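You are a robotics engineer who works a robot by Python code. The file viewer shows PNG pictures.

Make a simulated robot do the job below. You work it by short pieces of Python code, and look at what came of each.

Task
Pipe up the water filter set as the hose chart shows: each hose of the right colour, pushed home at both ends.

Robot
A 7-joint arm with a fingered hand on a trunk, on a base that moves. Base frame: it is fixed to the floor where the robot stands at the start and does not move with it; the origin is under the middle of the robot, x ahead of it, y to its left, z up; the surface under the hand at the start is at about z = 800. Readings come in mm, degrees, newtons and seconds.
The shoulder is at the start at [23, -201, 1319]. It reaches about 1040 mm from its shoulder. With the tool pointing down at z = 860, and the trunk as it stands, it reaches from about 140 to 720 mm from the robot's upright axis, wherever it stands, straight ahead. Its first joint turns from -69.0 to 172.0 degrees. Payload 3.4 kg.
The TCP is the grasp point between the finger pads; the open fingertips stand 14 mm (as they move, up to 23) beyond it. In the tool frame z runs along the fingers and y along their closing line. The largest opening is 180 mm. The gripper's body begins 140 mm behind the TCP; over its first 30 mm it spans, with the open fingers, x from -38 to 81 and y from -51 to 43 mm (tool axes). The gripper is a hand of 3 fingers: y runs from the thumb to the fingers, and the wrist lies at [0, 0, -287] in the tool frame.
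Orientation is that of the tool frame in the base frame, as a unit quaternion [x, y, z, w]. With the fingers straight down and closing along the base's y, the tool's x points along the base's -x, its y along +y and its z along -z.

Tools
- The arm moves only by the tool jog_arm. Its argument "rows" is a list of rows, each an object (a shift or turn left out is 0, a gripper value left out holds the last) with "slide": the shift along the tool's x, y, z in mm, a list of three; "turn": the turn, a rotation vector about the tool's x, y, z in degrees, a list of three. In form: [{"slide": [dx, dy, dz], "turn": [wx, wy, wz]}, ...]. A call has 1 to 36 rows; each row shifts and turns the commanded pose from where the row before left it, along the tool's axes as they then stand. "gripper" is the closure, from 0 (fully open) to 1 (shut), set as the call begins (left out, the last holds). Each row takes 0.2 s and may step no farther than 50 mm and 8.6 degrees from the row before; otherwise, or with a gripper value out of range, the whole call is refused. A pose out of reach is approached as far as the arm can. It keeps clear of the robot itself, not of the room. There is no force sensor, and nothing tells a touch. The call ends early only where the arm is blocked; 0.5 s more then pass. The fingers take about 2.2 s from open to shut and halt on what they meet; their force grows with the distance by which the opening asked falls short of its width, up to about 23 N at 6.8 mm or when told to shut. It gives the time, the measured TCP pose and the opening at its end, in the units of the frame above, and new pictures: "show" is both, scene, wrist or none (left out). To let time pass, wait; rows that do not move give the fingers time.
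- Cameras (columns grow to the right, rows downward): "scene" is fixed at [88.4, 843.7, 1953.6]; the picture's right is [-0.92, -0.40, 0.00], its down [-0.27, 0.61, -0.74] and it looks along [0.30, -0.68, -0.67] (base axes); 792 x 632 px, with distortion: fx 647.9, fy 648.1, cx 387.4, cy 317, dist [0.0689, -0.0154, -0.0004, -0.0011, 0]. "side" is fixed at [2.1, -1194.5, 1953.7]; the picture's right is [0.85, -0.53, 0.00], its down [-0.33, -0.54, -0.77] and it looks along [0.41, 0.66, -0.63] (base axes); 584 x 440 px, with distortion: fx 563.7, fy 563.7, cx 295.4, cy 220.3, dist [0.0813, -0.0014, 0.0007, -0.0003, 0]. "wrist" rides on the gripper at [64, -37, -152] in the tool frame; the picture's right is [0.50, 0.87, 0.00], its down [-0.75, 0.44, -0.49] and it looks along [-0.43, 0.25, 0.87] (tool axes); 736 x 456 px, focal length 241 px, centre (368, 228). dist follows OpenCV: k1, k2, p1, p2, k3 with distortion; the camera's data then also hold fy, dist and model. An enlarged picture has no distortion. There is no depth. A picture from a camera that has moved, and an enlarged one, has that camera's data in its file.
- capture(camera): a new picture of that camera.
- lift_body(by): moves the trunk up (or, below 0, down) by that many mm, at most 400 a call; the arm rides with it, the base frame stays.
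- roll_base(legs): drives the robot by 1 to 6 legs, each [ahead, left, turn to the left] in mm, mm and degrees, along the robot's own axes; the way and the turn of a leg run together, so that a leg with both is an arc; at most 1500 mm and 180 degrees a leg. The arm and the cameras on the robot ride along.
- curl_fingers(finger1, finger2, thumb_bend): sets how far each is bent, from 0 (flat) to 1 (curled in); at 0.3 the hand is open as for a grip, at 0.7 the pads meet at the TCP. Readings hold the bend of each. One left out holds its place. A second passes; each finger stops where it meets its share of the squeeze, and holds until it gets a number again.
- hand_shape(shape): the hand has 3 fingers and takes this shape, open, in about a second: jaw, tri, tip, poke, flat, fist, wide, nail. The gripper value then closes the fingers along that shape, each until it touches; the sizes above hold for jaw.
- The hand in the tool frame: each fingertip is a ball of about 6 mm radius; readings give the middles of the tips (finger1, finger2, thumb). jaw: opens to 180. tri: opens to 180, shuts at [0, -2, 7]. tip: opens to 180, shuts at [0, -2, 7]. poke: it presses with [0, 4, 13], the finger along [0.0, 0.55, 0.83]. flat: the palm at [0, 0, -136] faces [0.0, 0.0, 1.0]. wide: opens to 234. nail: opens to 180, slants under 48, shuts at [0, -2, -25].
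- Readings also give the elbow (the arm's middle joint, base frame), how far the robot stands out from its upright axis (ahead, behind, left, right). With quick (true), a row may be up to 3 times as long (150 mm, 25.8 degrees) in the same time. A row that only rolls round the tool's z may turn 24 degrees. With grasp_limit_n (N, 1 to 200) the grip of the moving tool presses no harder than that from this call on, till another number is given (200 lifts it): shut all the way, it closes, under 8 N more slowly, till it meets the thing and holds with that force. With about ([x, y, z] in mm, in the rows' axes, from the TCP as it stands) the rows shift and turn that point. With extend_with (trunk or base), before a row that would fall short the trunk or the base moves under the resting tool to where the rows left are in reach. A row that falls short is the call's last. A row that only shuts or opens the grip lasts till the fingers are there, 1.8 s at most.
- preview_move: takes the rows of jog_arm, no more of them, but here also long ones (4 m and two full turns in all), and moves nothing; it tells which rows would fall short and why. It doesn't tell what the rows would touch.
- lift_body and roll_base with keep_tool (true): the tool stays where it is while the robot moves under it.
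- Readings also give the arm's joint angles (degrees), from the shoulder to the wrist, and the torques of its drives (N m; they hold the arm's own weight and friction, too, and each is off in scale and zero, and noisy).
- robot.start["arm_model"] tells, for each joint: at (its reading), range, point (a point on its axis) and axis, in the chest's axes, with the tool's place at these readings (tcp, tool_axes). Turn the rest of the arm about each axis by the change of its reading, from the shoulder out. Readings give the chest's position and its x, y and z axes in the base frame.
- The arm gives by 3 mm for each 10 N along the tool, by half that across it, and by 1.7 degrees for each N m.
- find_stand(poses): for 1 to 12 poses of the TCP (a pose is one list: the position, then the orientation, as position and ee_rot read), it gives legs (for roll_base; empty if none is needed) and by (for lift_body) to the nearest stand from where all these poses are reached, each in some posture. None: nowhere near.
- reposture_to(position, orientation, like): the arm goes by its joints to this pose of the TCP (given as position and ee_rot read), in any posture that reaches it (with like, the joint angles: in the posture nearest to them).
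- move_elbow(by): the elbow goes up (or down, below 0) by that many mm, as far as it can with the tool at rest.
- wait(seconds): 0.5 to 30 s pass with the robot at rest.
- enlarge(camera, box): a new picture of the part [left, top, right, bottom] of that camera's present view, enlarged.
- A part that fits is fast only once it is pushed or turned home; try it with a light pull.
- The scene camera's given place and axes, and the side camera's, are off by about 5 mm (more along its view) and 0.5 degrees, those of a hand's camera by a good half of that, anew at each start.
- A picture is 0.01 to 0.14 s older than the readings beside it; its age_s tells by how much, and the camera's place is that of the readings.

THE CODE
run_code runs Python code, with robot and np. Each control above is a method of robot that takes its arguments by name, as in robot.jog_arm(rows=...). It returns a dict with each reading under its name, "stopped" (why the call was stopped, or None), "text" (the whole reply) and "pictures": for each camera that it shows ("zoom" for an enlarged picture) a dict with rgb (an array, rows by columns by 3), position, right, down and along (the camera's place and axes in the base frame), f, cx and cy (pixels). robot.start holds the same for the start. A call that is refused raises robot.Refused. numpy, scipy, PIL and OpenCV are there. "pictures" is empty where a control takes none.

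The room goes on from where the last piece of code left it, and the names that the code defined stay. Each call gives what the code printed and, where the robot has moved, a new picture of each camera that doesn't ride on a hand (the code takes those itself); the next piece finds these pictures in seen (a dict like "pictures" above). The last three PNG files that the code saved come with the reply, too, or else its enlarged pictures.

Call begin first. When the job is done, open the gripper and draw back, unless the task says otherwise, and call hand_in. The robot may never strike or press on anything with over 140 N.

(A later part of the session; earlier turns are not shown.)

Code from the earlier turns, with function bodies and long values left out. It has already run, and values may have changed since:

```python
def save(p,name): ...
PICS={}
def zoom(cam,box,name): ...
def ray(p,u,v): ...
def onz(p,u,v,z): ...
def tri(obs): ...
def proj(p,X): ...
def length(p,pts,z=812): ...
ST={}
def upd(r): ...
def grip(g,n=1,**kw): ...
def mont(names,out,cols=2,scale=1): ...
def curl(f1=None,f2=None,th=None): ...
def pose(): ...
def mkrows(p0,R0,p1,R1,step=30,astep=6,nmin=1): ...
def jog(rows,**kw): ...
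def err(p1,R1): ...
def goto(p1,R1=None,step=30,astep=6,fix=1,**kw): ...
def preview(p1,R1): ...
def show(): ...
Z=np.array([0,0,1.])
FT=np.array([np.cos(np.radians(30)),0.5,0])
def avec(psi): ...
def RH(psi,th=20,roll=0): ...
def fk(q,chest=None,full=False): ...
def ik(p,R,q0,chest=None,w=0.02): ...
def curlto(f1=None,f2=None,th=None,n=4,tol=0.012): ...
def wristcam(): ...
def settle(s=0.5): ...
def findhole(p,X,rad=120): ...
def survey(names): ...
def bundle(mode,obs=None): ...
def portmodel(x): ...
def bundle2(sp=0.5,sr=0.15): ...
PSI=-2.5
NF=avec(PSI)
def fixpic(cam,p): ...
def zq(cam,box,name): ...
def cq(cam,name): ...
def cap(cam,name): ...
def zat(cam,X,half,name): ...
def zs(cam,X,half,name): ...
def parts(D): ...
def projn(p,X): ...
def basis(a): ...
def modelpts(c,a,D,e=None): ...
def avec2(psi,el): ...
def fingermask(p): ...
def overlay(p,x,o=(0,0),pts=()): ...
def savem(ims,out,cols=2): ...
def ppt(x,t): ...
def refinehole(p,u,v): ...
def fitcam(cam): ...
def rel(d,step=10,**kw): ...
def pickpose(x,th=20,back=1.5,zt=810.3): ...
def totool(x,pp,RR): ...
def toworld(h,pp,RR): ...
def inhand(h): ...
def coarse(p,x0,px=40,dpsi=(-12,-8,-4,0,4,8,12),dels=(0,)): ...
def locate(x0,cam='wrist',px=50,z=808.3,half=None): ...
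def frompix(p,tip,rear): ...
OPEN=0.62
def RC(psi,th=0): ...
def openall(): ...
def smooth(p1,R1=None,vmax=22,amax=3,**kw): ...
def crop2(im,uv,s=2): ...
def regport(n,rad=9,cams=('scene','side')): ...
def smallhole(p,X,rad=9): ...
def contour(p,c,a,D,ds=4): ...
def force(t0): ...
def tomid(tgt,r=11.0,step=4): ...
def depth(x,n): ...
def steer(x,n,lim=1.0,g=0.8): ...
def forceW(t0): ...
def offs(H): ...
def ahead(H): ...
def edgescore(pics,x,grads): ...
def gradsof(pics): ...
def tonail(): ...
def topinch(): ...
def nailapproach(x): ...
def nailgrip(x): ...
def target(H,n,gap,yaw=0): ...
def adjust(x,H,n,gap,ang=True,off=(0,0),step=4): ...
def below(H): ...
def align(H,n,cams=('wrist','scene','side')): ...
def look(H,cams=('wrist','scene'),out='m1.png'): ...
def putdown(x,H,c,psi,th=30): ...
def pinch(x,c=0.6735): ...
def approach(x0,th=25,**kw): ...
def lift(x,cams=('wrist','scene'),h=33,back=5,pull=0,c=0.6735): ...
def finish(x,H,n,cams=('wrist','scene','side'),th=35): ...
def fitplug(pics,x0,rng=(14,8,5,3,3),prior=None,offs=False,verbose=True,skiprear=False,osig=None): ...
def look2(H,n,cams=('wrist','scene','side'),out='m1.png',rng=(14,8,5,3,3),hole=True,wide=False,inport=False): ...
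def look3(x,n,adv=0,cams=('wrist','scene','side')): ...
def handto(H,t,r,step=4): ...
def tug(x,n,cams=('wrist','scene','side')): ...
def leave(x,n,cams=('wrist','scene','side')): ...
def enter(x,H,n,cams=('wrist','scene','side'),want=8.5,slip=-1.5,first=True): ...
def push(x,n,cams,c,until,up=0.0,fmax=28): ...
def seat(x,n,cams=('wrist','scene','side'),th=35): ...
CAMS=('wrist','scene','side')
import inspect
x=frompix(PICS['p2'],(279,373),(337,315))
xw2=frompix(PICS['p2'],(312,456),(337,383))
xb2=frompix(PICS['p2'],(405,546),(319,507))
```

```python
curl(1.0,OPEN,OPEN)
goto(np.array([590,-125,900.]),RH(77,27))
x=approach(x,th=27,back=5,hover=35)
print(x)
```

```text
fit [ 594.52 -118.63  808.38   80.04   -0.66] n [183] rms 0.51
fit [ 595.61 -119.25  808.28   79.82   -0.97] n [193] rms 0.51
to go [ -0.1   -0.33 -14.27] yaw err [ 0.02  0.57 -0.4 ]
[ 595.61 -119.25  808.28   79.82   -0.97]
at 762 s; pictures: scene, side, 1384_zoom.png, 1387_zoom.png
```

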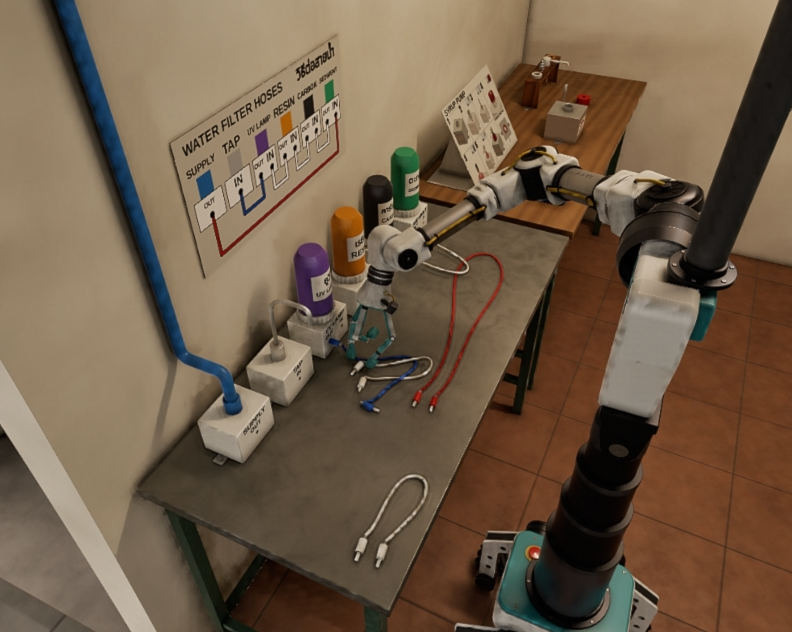

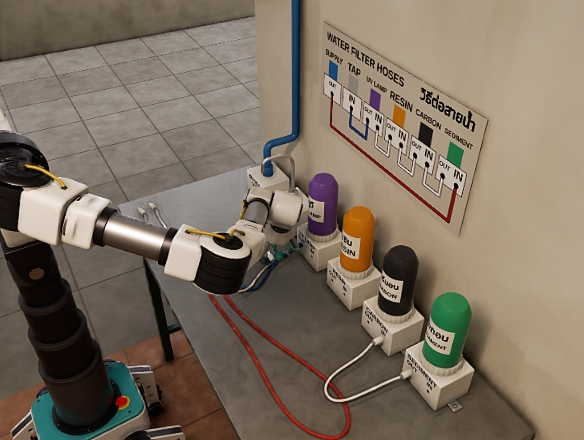

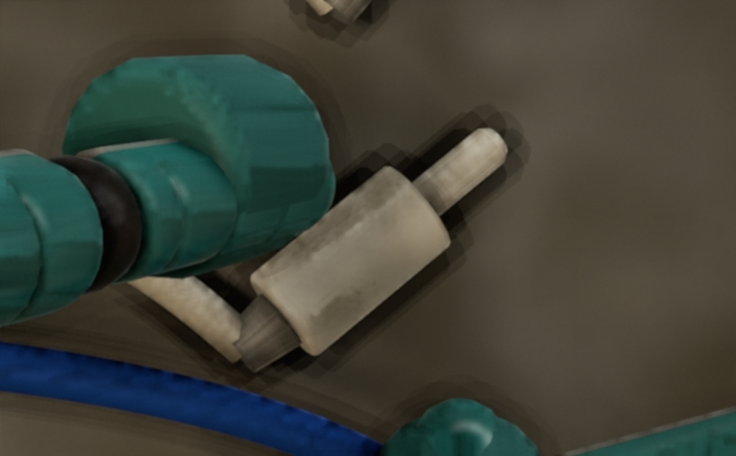

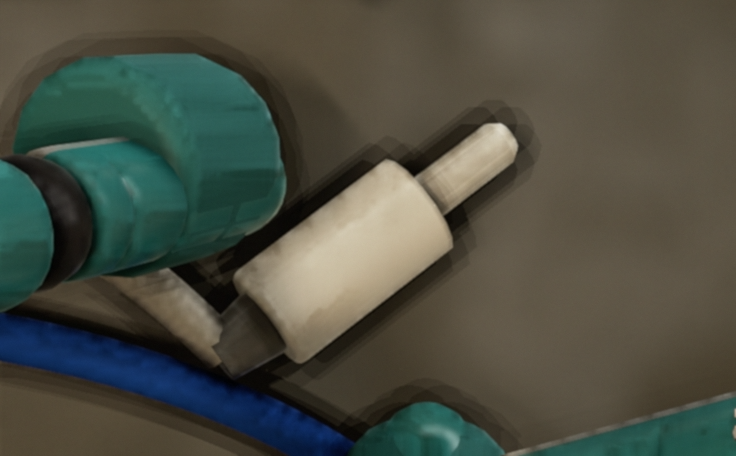

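```python
x,H=lift(x,back=3.5)
print(lift.ok,x)
```

```text
closed -3.3 [596.3, -121.8, 822.0] [[-13.4, 13.0, 7.4], [-0.5, -14.3, 7.8]] [-1.5 -0.3 -1.4]
  down 2 [596.5, -122.4, 819.2] [-2.1 -0.6 -2.8] [[-11.8, 13.4, 6.5], [-0.5, -14.3, 7.8]]
at [ 594.79 -113.59  808.44] | yaw 81.9 pitch -0.7 | hand f-1.8 s0.4 z15.3 y1 t28 | ax0.0 sc19 n143
below 5.2 ahead 7.7 [[-10.3, 8.5, 6.4], [-0.5, -14.3, 7.8]]
POOR HOLD
False [ 594.79 -113.59  808.44   79.36   -0.7 ]
at 769 s; pictures: scene, side, m2.png
```

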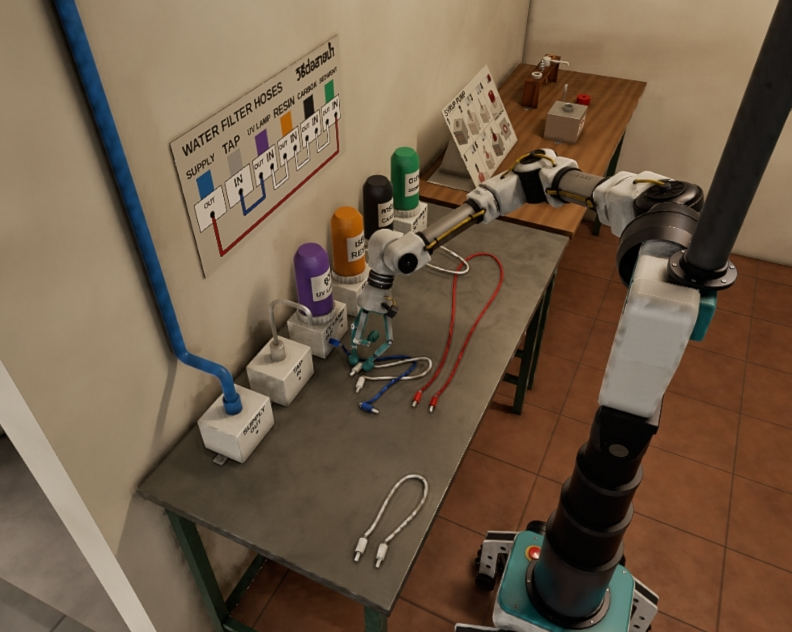

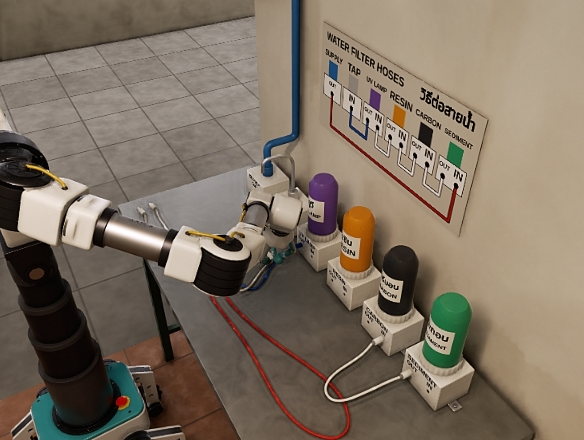

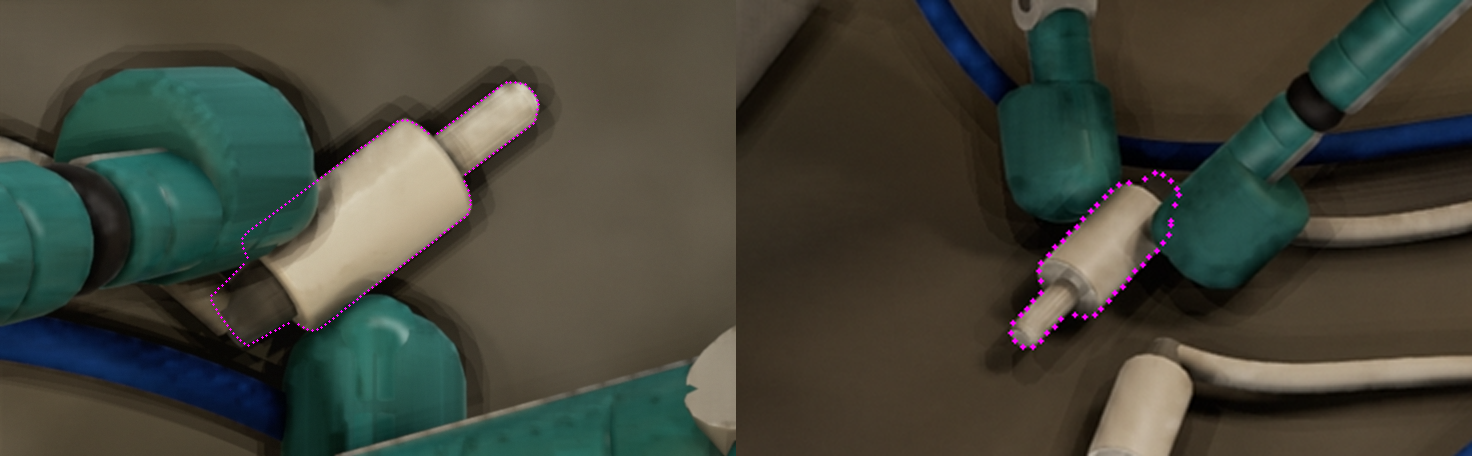

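```python
curl(1.0,OPEN,OPEN)
rel(Z*14,step=7)
x=approach(x,th=22,back=-3,hover=30)
x,H=lift(x,back=-3)
print(lift.ok,x)
```

```text
fit [ 595.19 -114.68  808.3    79.32   -0.85] n [172] rms 0.41
fit [ 595.78 -114.19  808.32   79.38   -0.6 ] n [196] rms 0.46
to go [  0.46  -1.8  -13.71] yaw err [0.15 0.12 0.09]
closed -3.2 [596.3, -106.9, 819.7] [[-11.7, 6.6, 6.7], [-0.3, -14.4, 6.1]] [ 0.7 -0.1 -1.3]
  down 2 [596.3, -107.2, 818.1] [ 0.9  0.  -4.9] [[-12.1, 6.3, 6.8], [-0.1, -12.8, 4.5]]
at [ 592.43 -115.02  812.43] | yaw 75.2 pitch 0.2 | hand f-13.1 s-2.2 z6.5 y7 t22 | ax-0.5 sc20 n120
below 2.3 ahead -4.4 [[-13.4, 3.8, 7.0], [-0.1, -13.4, 4.9]]
at [ 592.83 -114.76  836.48] | yaw 74.5 pitch 0.5 | hand f-13.1 s-2.1 z6.6 y8 t21 | ax0.0 sc19 n115
below 2.5 ahead -4.6 [[-13.1, 3.9, 6.9], [-0.1, -13.4, 4.9]]
True [ 592.83 -114.76  836.48   71.96    0.52]
at 785 s; pictures: scene, side, m2.png
```

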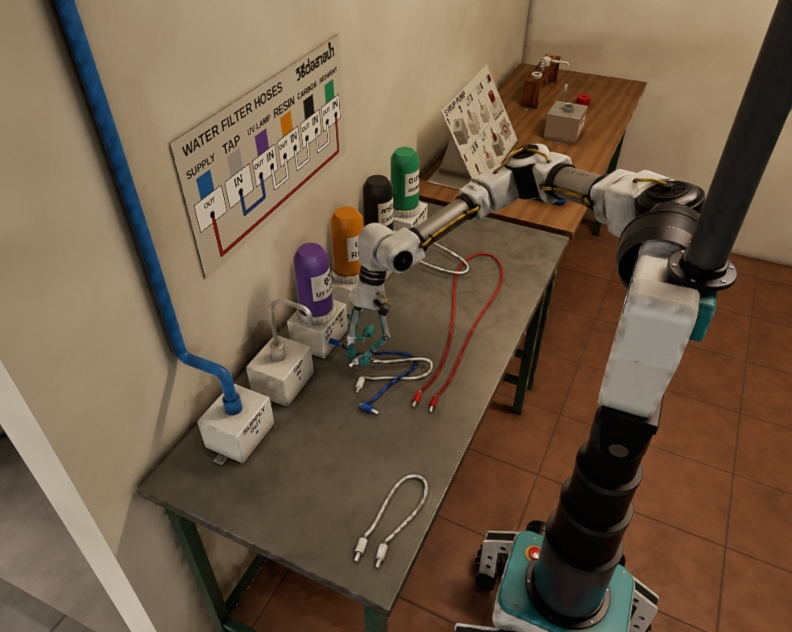

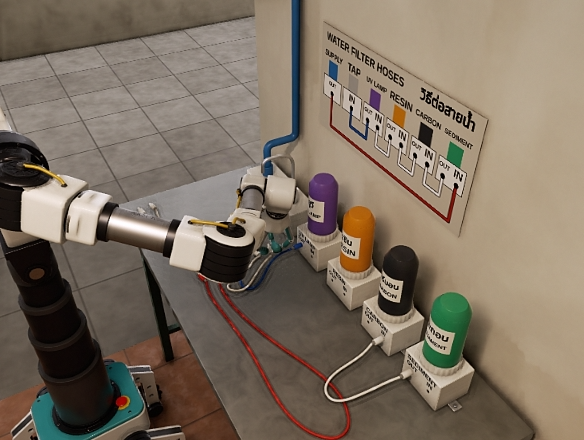

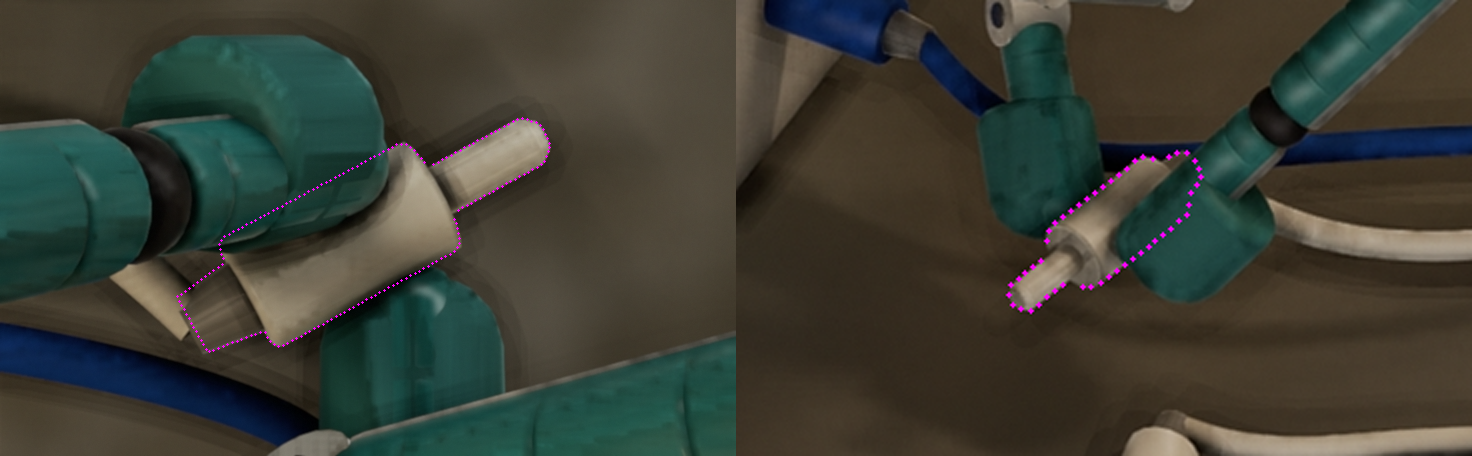

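```python
p,R=pose()
smooth(np.array([590,-150,858.]),RH(55,22))
smooth(np.array([595,-235,852.]),RH(20,22))
smooth(np.array([610,-300,848.]),RH(5,22))
settle()
x,H=look2(H,'ro',out='m2.png')[:2]
print(x, offs(x,'ro') if False else '', below(x), ahead(x))
zs('scene',[560,-190,808],110,'p2')
```

```text
in -47.1 right -12.6 up -2.3 | yaw -1.2 pitch 2.3 | hand f-13.5 s-2.2 z7.4 y9 t20 | ax0.0 sc24 n123 hole
Traceback (most recent call last):
  File "code83", line 7, in <module>
    print(x, offs(x,'ro') if False else '', below(x), ahead(x))
                                            ~~~~~^^^
  File "code64", line 13, in below
    m=(np.array(ST['fingertips'][1])+np.array(ST['fingertips'][2]))/2;a=H[1];dn=Z-a*a[2];dn/=np.linalg.norm(dn);return (H[0]-m)@dn
                                                                                    ~^^^
IndexError: invalid index to scalar variable.
at 795 s; pictures: scene, side, m2.png
```

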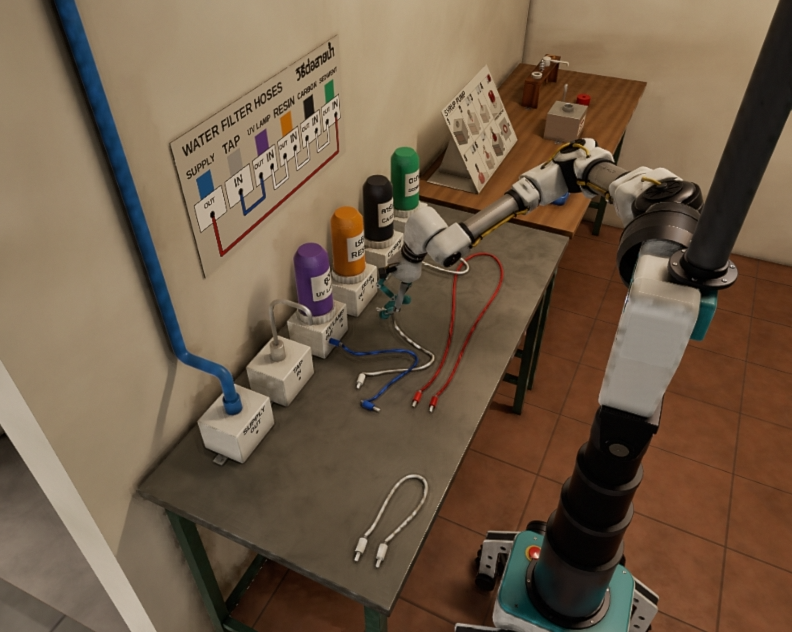

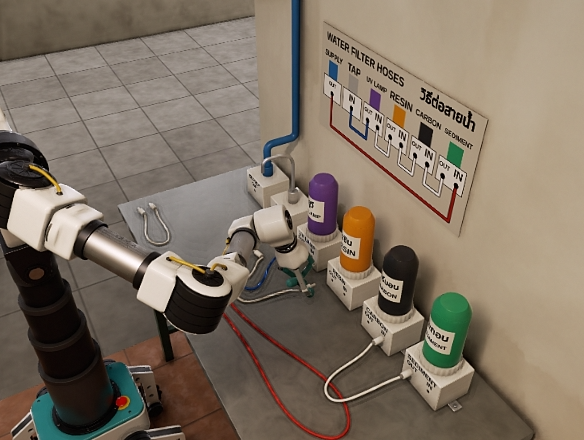

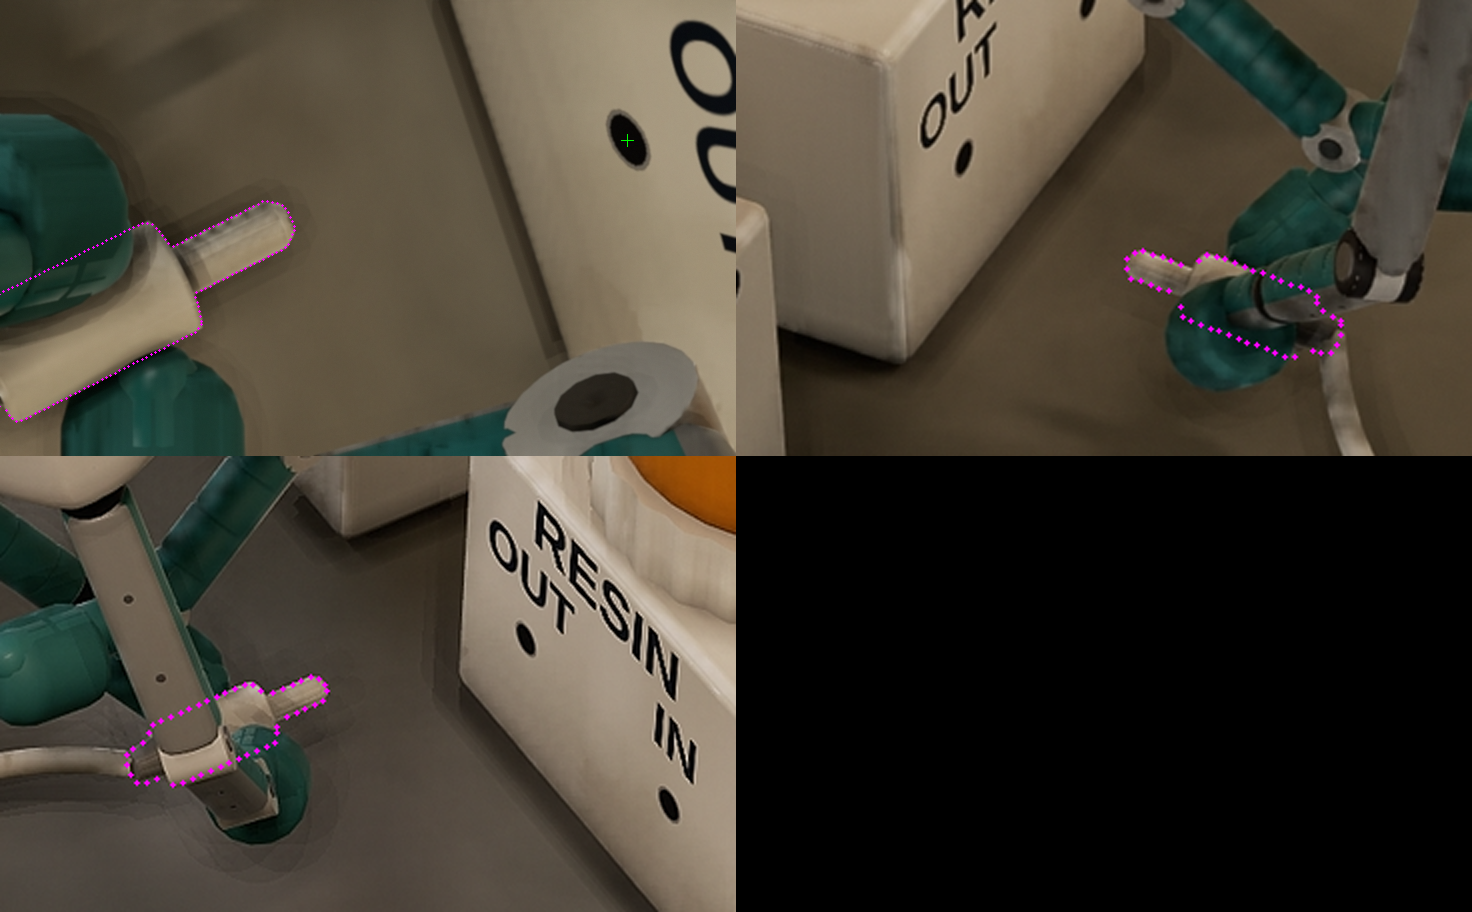

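```python
print(below(H),ahead(H))
r=putdown(x,H,[615,-318],-4,th=22)
print(r)
x=np.array([615,-318,808.3,-4,-1.])
p=zs('scene',[560,-190,808],110,'p2')
```

```text
3.299770355887455 -4.707544575506301
None
at 800 s; pictures: scene, side, p2.png
```

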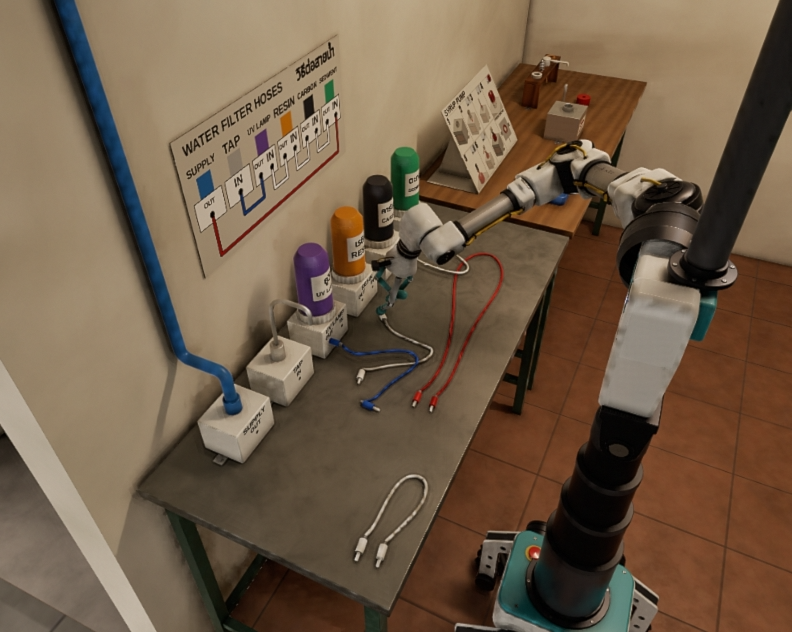

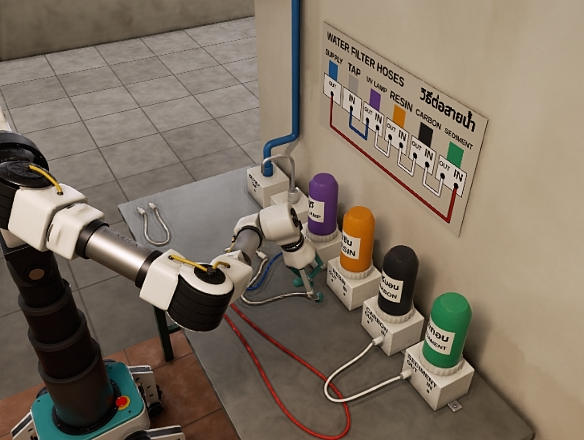

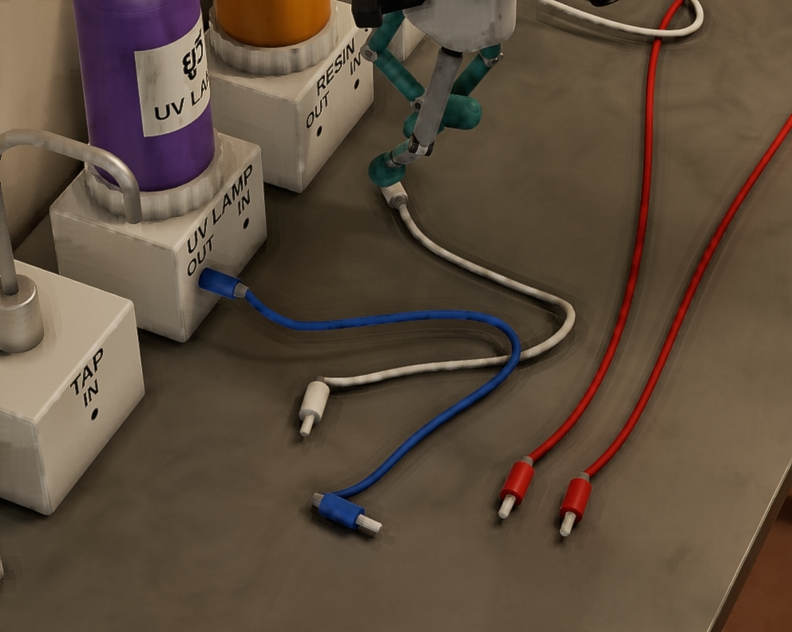

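```python
x=frompix(PICS['p2'],(376,172),(404,209)); print(x)
zs('wrist',x[:3],50,'w1')
r=locate(x); print(r)
```

```text
[ 612.49 -303.91  808.3   -40.34   -2.  ]
fit [ 615.45 -309.02  808.3   -47.05   -1.44] n [118] rms 0.49
[ 615.45 -309.02  808.3   -47.05   -1.44]
at 800 s; pictures: w1.png
```

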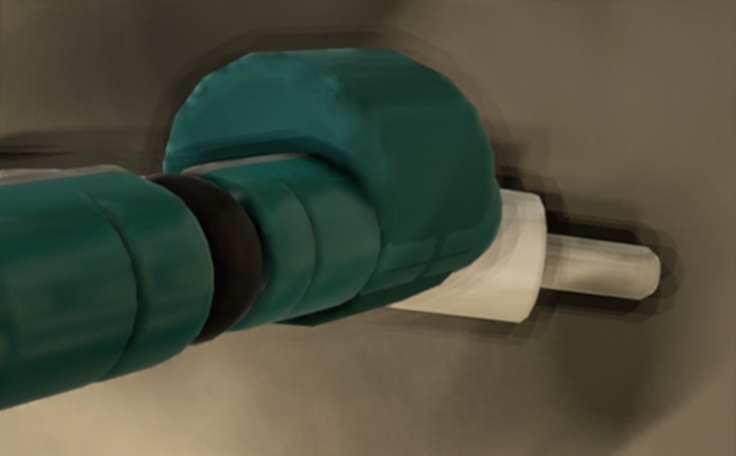

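```python
x=approach(x,th=28,back=5,hover=35)
x,H=lift(x,back=5)
print(lift.ok, np.round(ST['joints'],0) if 'joints' in ST else ST.keys())
if lift.ok:
    x,H=align(H,'ro')
```

```text
fit [ 615.61 -307.73  808.32  -47.2    -1.4 ] n [157] rms 0.36
fit [ 615.87 -308.91  808.31  -47.09   -0.93] n [186] rms 0.51
to go [  0.94  -1.66 -14.34] yaw err [ 0.08  0.03 -0.26]
closed -3.0 [615.1, -307.5, 820.3] [[-11.6, 6.4, 8.0], [0.0, -13.6, 8.1]] [ 1.2  0.3 -2. ]
  down 2 [616.9, -307.0, 817.0] [ 0.3  1.8 -4.8] [[-12.0, 9.0, 7.6], [-0.6, -13.1, 8.4]]
at [ 616.66 -310.01  814.65] | yaw -38.9 pitch -1.2 | hand f-0.9 s0.6 z9.6 y-6 t29 | ax0.0 sc14 n127
below 0.4 ahead 4.7 [[-9.8, 9.9, 6.8], [-0.2, -11.3, 7.1]]
at [ 617.42 -312.78  838.77] | yaw -38.5 pitch -0.2 | hand f-0.9 s1.5 z11.1 y-7 t28 | ax0.0 sc13 n141
below 1.8 ahead 4.6 [[-9.2, 9.5, 6.9], [0.5, -11.2, 7.8]]
True dict_keys(['stopped', 't', 'position', 'ee_rot', 'finger_gap', 'shape', 'bend', 'fingertips', 'joint angles', 'joint torques', 'elbow', 'trunk travel left (down, up)', 'robot x, y, heading', 'stands out', 'chest position', 'chest axes', "joints allow a turn about the tool's z of"])
in -17.6 right -1.5 up 0.9 | yaw -0.0 pitch -0.1 | hand f-0.8 s1.0 z10.0 y-7 t28 | ax0.0 sc25 n143 hole
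in -5.3 right 0.3 up 0.2 | yaw 0.0 pitch -0.2 | hand f-0.7 s1.0 z9.8 y-7 t28 | ax0.0 sc24 n140 hole
below 0.5 ahead 4.2
at 818 s; pictures: scene, side, m2.png, m1.png
```

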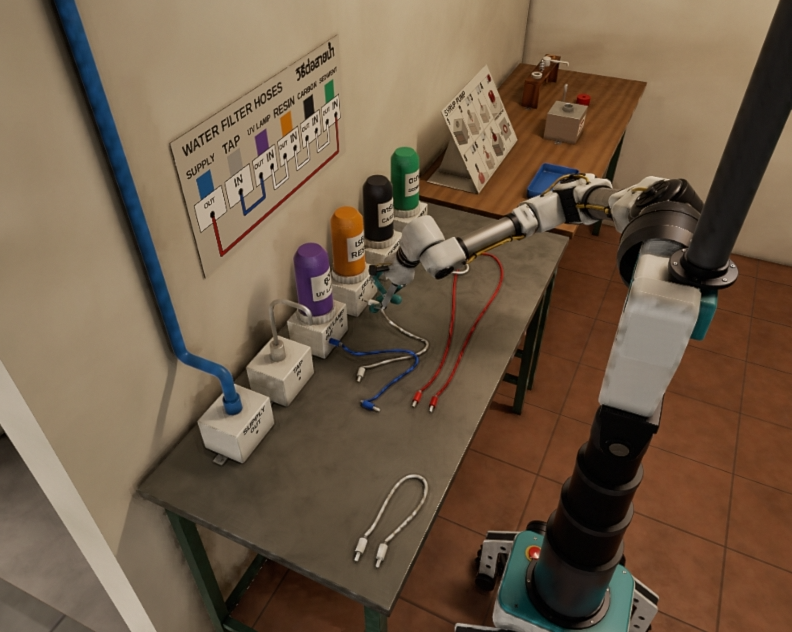

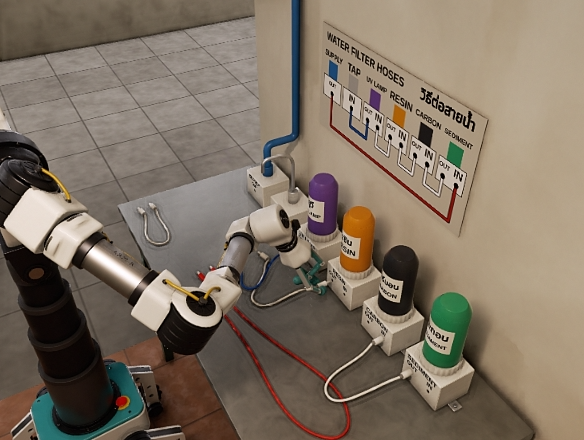

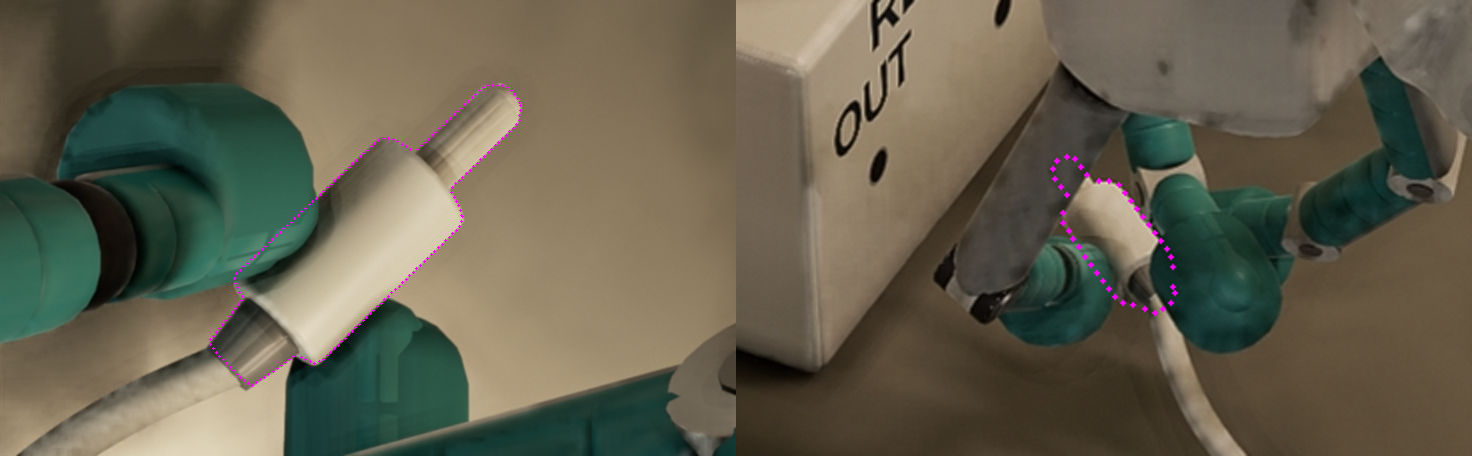

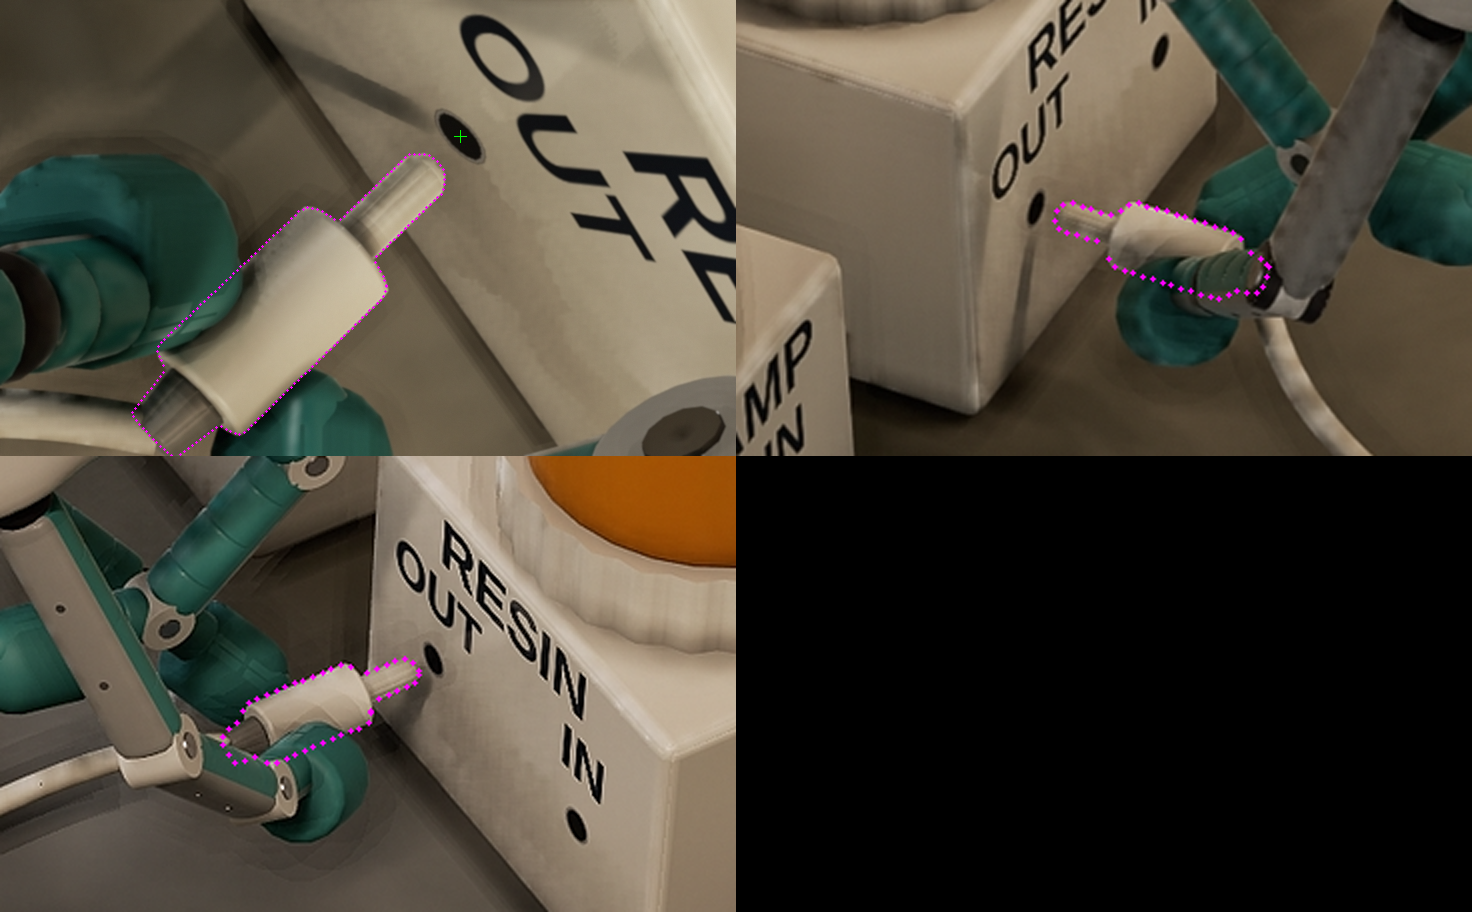

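```python
r=finish(x,H,'ro'); print(r)
```

```text
in 2.7 right -0.5 up 0.5 | yaw 0.2 pitch 0.5 | hand f-0.7 s1.0 z9.8 y-7 t28 | ax0.0 sc21 n119
  F [ 0.7 -0.2 -0.3] below 0.5 ahead 4.2
in 4.3 right -0.0 up 0.3 | yaw -0.1 pitch 0.7 | hand f-1.2 s1.1 z9.8 y-7 t27 | ax0.0 sc22 n114
  F [ 1.1 -0.   0.9] below 0.4 ahead 3.9
in 5.1 right 0.0 up 0.3 | yaw -1.0 pitch 1.9 | hand f-1.8 s1.2 z9.8 y-6 t26 | ax0.0 sc20 n109
  F [ 4.5  0.1 -0.9] below 0.8 ahead 3.3
in 5.8 right 0.0 up 0.2 | yaw -1.5 pitch 2.2 | hand f-2.2 s1.1 z9.5 y-5 t26 | ax0.0 sc22 n111
  F [ 5.5  0.5 -0.8] below 0.4 ahead 2.2
in 9.3 right 0.0 up 0.4 | yaw 0.9 pitch 2.3 | hand f-2.6 s0.9 z9.4 y-8 t26 | ax0.0 sc22 n95
  F [ 5.2  0.5 -1. ] below 0.4 ahead 3.3
-- seat
in 9.5 right -0.0 up 0.3 | yaw 0.4 pitch 1.9 | hand f-3.7 s0.6 z9.9 y-7 t26 | ax0.0 sc23 n143
in 9.4 right -0.2 up 0.5 | yaw 0.5 pitch 2.0 | hand f11.2 s-1.1 z17.6 y-1 t33 | ax0.0 sc23 n135
in 9.8 right -0.2 up 0.0 | yaw 1.8 pitch -0.4 | hand f12.6 s1.0 z17.9 y-2 t35 | ax0.0 sc16 n114
   below -0.1 ahead 18.6 [[-6.9, 7.2, 7.3], [0.4, -6.2, 7.2]]
in 9.9 right -0.2 up -0.1 | yaw 1.9 pitch -0.5 | hand f12.4 s0.9 z17.7 y-2 t35 | ax0.0 sc16 n119
  F [ 4.2  0.2 -2.1] below -0.6 ahead 18.2 [[-7.4, 7.1, 8.3], [0.4, -6.2, 7.2]]
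in 10.7 right -0.2 up 0.1 | yaw 1.0 pitch 0.5 | hand f11.6 s1.1 z17.6 y-1 t34 | ax0.0 sc14 n116
  F [ 5.5 -0.1 -1.2] below -0.0 ahead 17.5 [[-7.4, 7.1, 8.3], [0.4, -6.2, 7.2]]
in 11.3 right 0.0 up 0.1 | yaw -0.5 pitch 1.6 | hand f10.8 s1.2 z16.7 y0 t33 | ax-0.5 sc15 n112
  F [ 8.4 -0.3 -2.1] below 0.3 ahead 18.1 [[-8.8, 5.8, 6.5], [0.0, -7.3, 6.7]]
in 11.6 right 0.1 up 0.2 | yaw -1.2 pitch 2.2 | hand f7.5 s-0.8 z16.6 y1 t33 | ax0.0 sc15 n106
  F [ 8.5 -2.4 -3.5] below -0.7 ahead 15.6 [[-10.3, 4.4, 9.7], [0.1, -10.9, 7.9]]
in 12.1 right -0.1 up 0.1 | yaw -0.9 pitch 0.3 | hand f8.4 s1.2 z15.4 y1 t34 | ax-0.5 sc16 n103
  F [ 9.4 -0.3  0.1] below -0.9 ahead 15.9 [[-10.5, 6.2, 6.9], [0.2, -9.2, 7.5]]
in 12.8 right -0.0 up 0.1 | yaw 0.5 pitch 2.2 | hand f7.4 s0.5 z14.9 y-1 t32 | ax0.0 sc16 n106
  F [12.4 -0.2 -0.9] below -1.0 ahead 15.5 [[-11.4, 4.9, 7.5], [-0.1, -10.0, 7.4]]
in 16.2 right -0.3 up 0.3 | yaw 0.9 pitch 1.4 | hand f8.0 s1.5 z15.8 y-1 t33 | ax2.0 sc11 n102
  F [11.5 -0.6 -1.2] below -0.3 ahead 15.6 [[-9.8, 5.6, 8.0], [-0.4, -8.6, 7.2]]
  last F [16.9 -0.4 -3. ]
in 16.5 right -0.0 up -0.4 | yaw 0.4 pitch -1.5 | hand f9.0 s0.5 z17.4 y-0 t36 | ax1.5 sc17 n125
-- leave
in 16.4 right -0.1 up -0.4 | yaw 0.5 pitch -1.3 | hand f9.0 s0.5 z17.4 y-1 t36 | ax-0.5 sc17 n123
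in 16.1 right -0.4 up 0.5 | yaw 1.4 pitch 1.0 | hand f-1.1 s0.1 z11.0 y-2 t34 | ax0.0 sc14 n83
  pull [-4.7  0.4  1.6]
in 16.3 right -0.2 up -0.4 | yaw 0.6 pitch -1.8 | hand f8.5 s-0.2 z86.2 y-1 t37 | ax-0.5 sc17 n125
DONE
(array([ 662.81, -313.75,  840.57,   -1.89,   -1.84]), (array([-2.69, -0.54,  9.37]), array([0.83, 0.34, 0.43])), True)
at 847 s; pictures: scene, side, m2.png, m1.png
```

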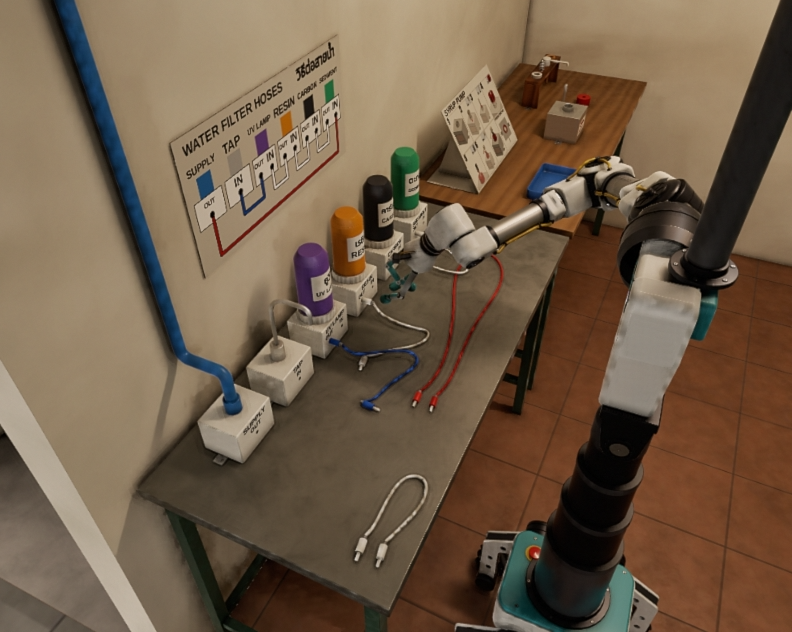

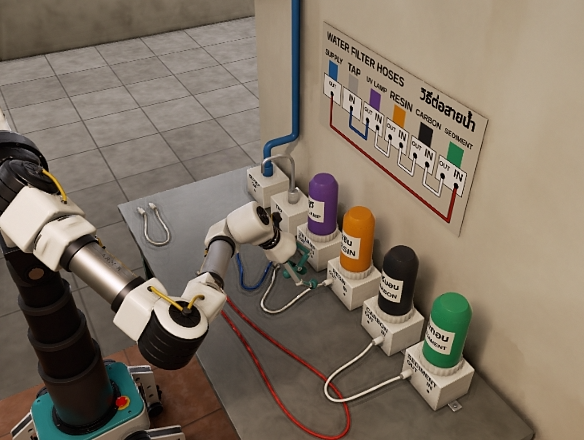

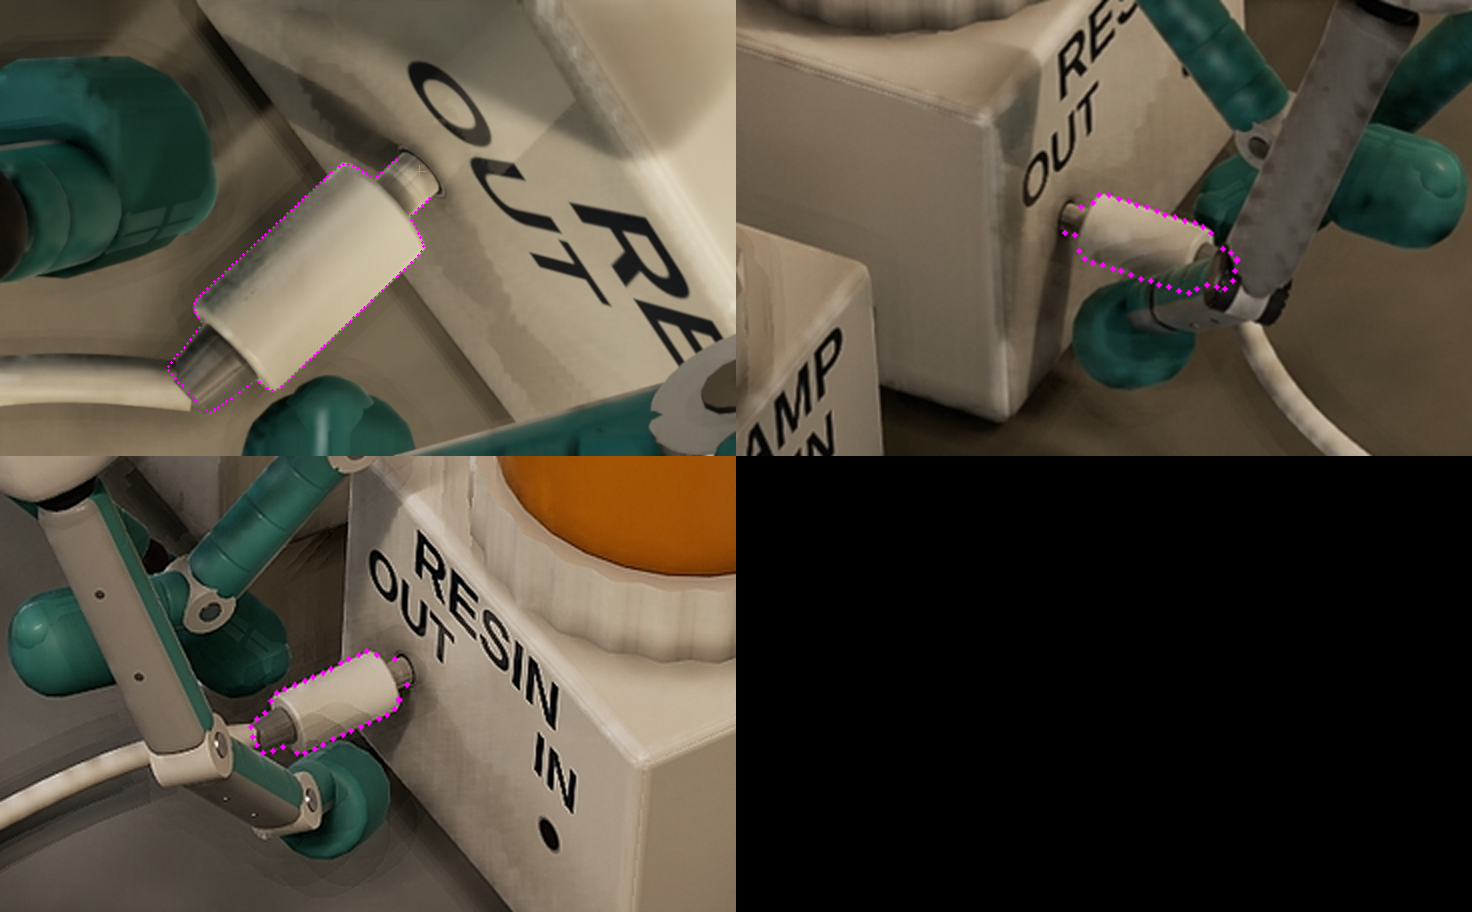

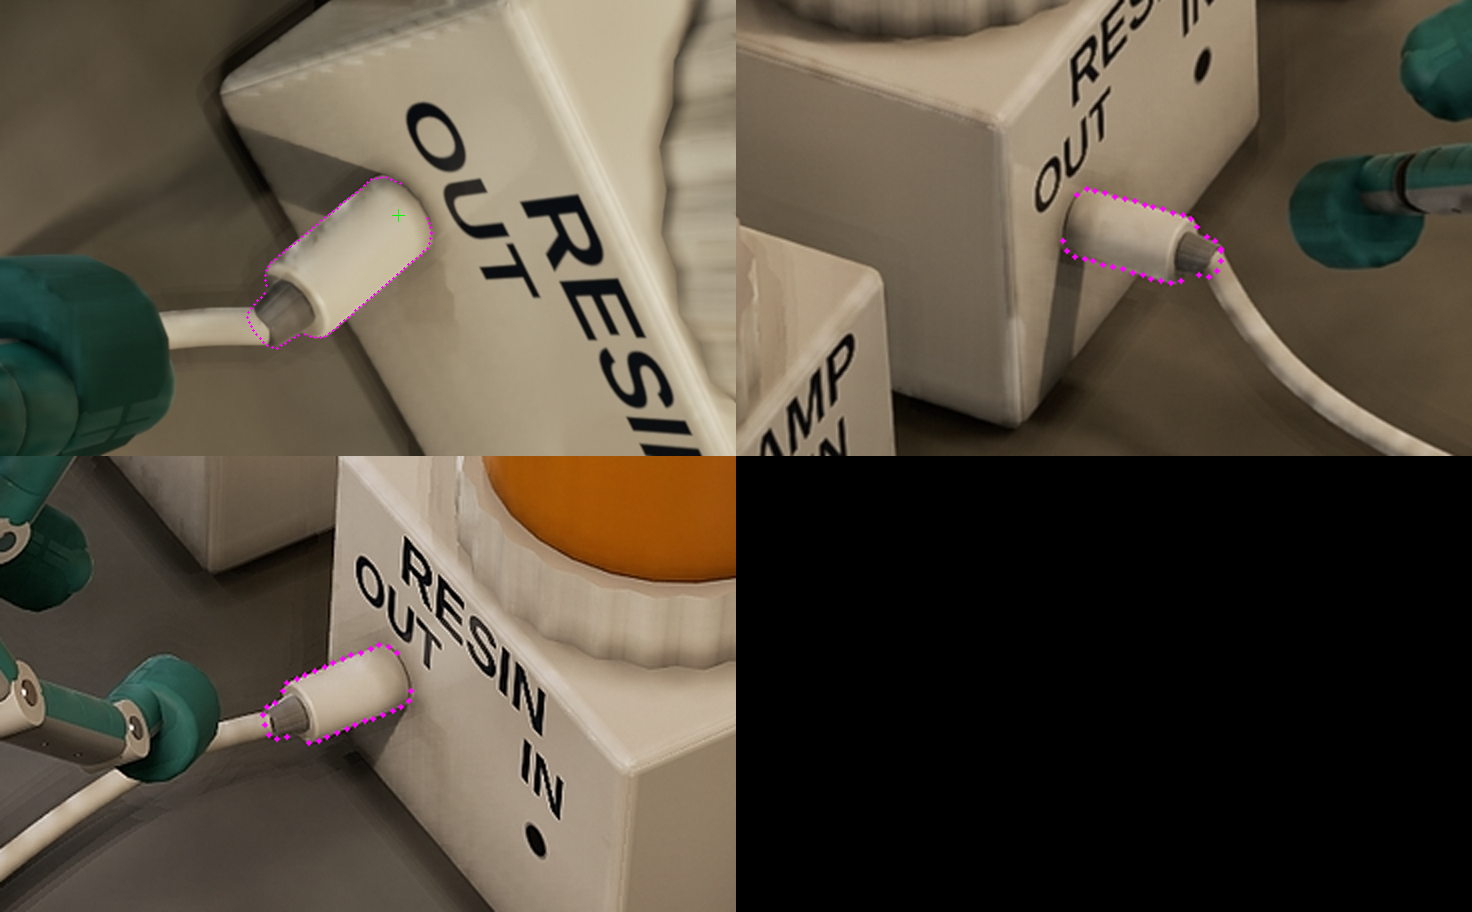

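```python
p=zs('scene',[560,-130,808],80,'p2')
print(ST['joint angles'])
```

```text
[42.6, 64.0, -68.4, 119.4, 29.1, -63.7, 126.7]
at 847 s; pictures: p2.png
```

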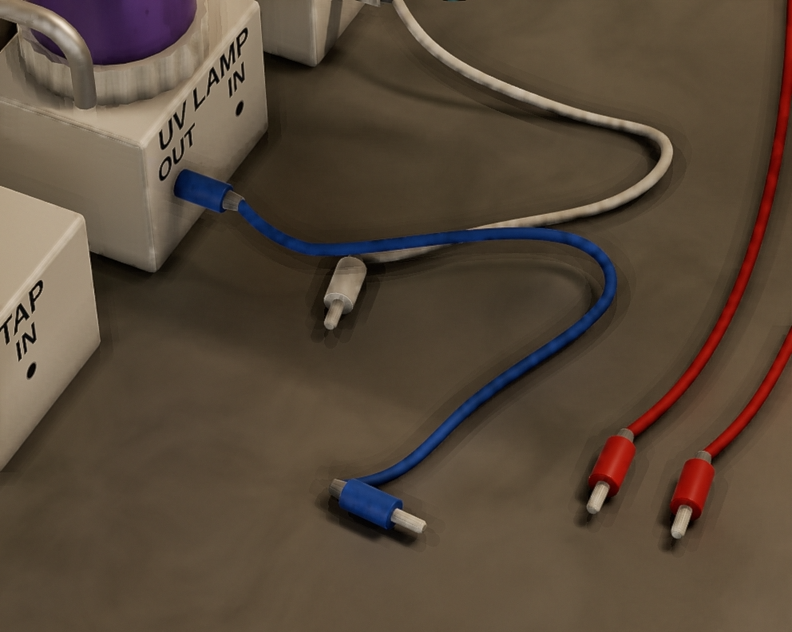

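```python
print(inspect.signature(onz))
P=PICS['p2']
for nm,pts in dict(white=[(400,5),(450,60),(520,95),(600,120),(655,135),(667,155),(640,188),(600,207),(550,218),(480,230),(400,255),(365,257),(345,280),(329,327)],blue=[(243,205),(300,248),(400,243),(500,233),(570,238),(610,275),(580,330),(480,400),(400,470),(345,485)],red=[(785,0),(765,200),(715,340),(630,432)]).items():
    print(nm,[np.round(onz(P,q,805)[:2]).tolist() for q in pts])
p=zs('scene',[575,-130,808],35,'p3')
p=zs('wrist',[560,-170,808],110,'w1')
```

```text
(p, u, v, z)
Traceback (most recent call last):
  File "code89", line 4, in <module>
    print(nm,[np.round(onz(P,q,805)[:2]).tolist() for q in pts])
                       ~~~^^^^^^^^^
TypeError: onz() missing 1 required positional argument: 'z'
at 847 s; pictures: none, as the robot has not moved
```

```python
for nm,pts in dict(white=[(400,5),(450,60),(520,95),(600,120),(655,135),(667,155),(640,188),(600,207),(550,218),(480,230),(400,255),(365,257),(345,280),(329,327)],blue=[(243,205),(300,248),(400,243),(500,233),(570,238),(610,275),(580,330),(480,400),(400,470),(345,485)],red=[(785,0),(765,200),(715,340),(630,432)]).items():
    print(nm,[np.round(onz(P,*q,805)[:2]).tolist() for q in pts])
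p=zs('scene',[575,-130,808],35,'p3')
p=zs('wrist',[560,-170,808],110,'w1')
```

```text
white [[655.0, -345.0], [612.0, -315.0], [567.0, -304.0], [521.0, -303.0], [491.0, -303.0], [480.0, -292.0], [484.0, -263.0], [497.0, -243.0], [518.0, -225.0], [547.0, -204.0], [576.0, -172.0], [592.0, -164.0], [594.0, -145.0], [588.0, -113.0]]
blue [[664.0, -173.0], [625.0, -157.0], [580.0, -179.0], [537.0, -206.0], [503.0, -216.0], [475.0, -200.0], [475.0, -160.0], [502.0, -99.0], [519.0, -44.0], [538.0, -25.0]]
red [[464.0, -431.0], [422.0, -280.0], [412.0, -179.0], [428.0, -108.0]]
at 847 s; pictures: p3.png, w1.png
```

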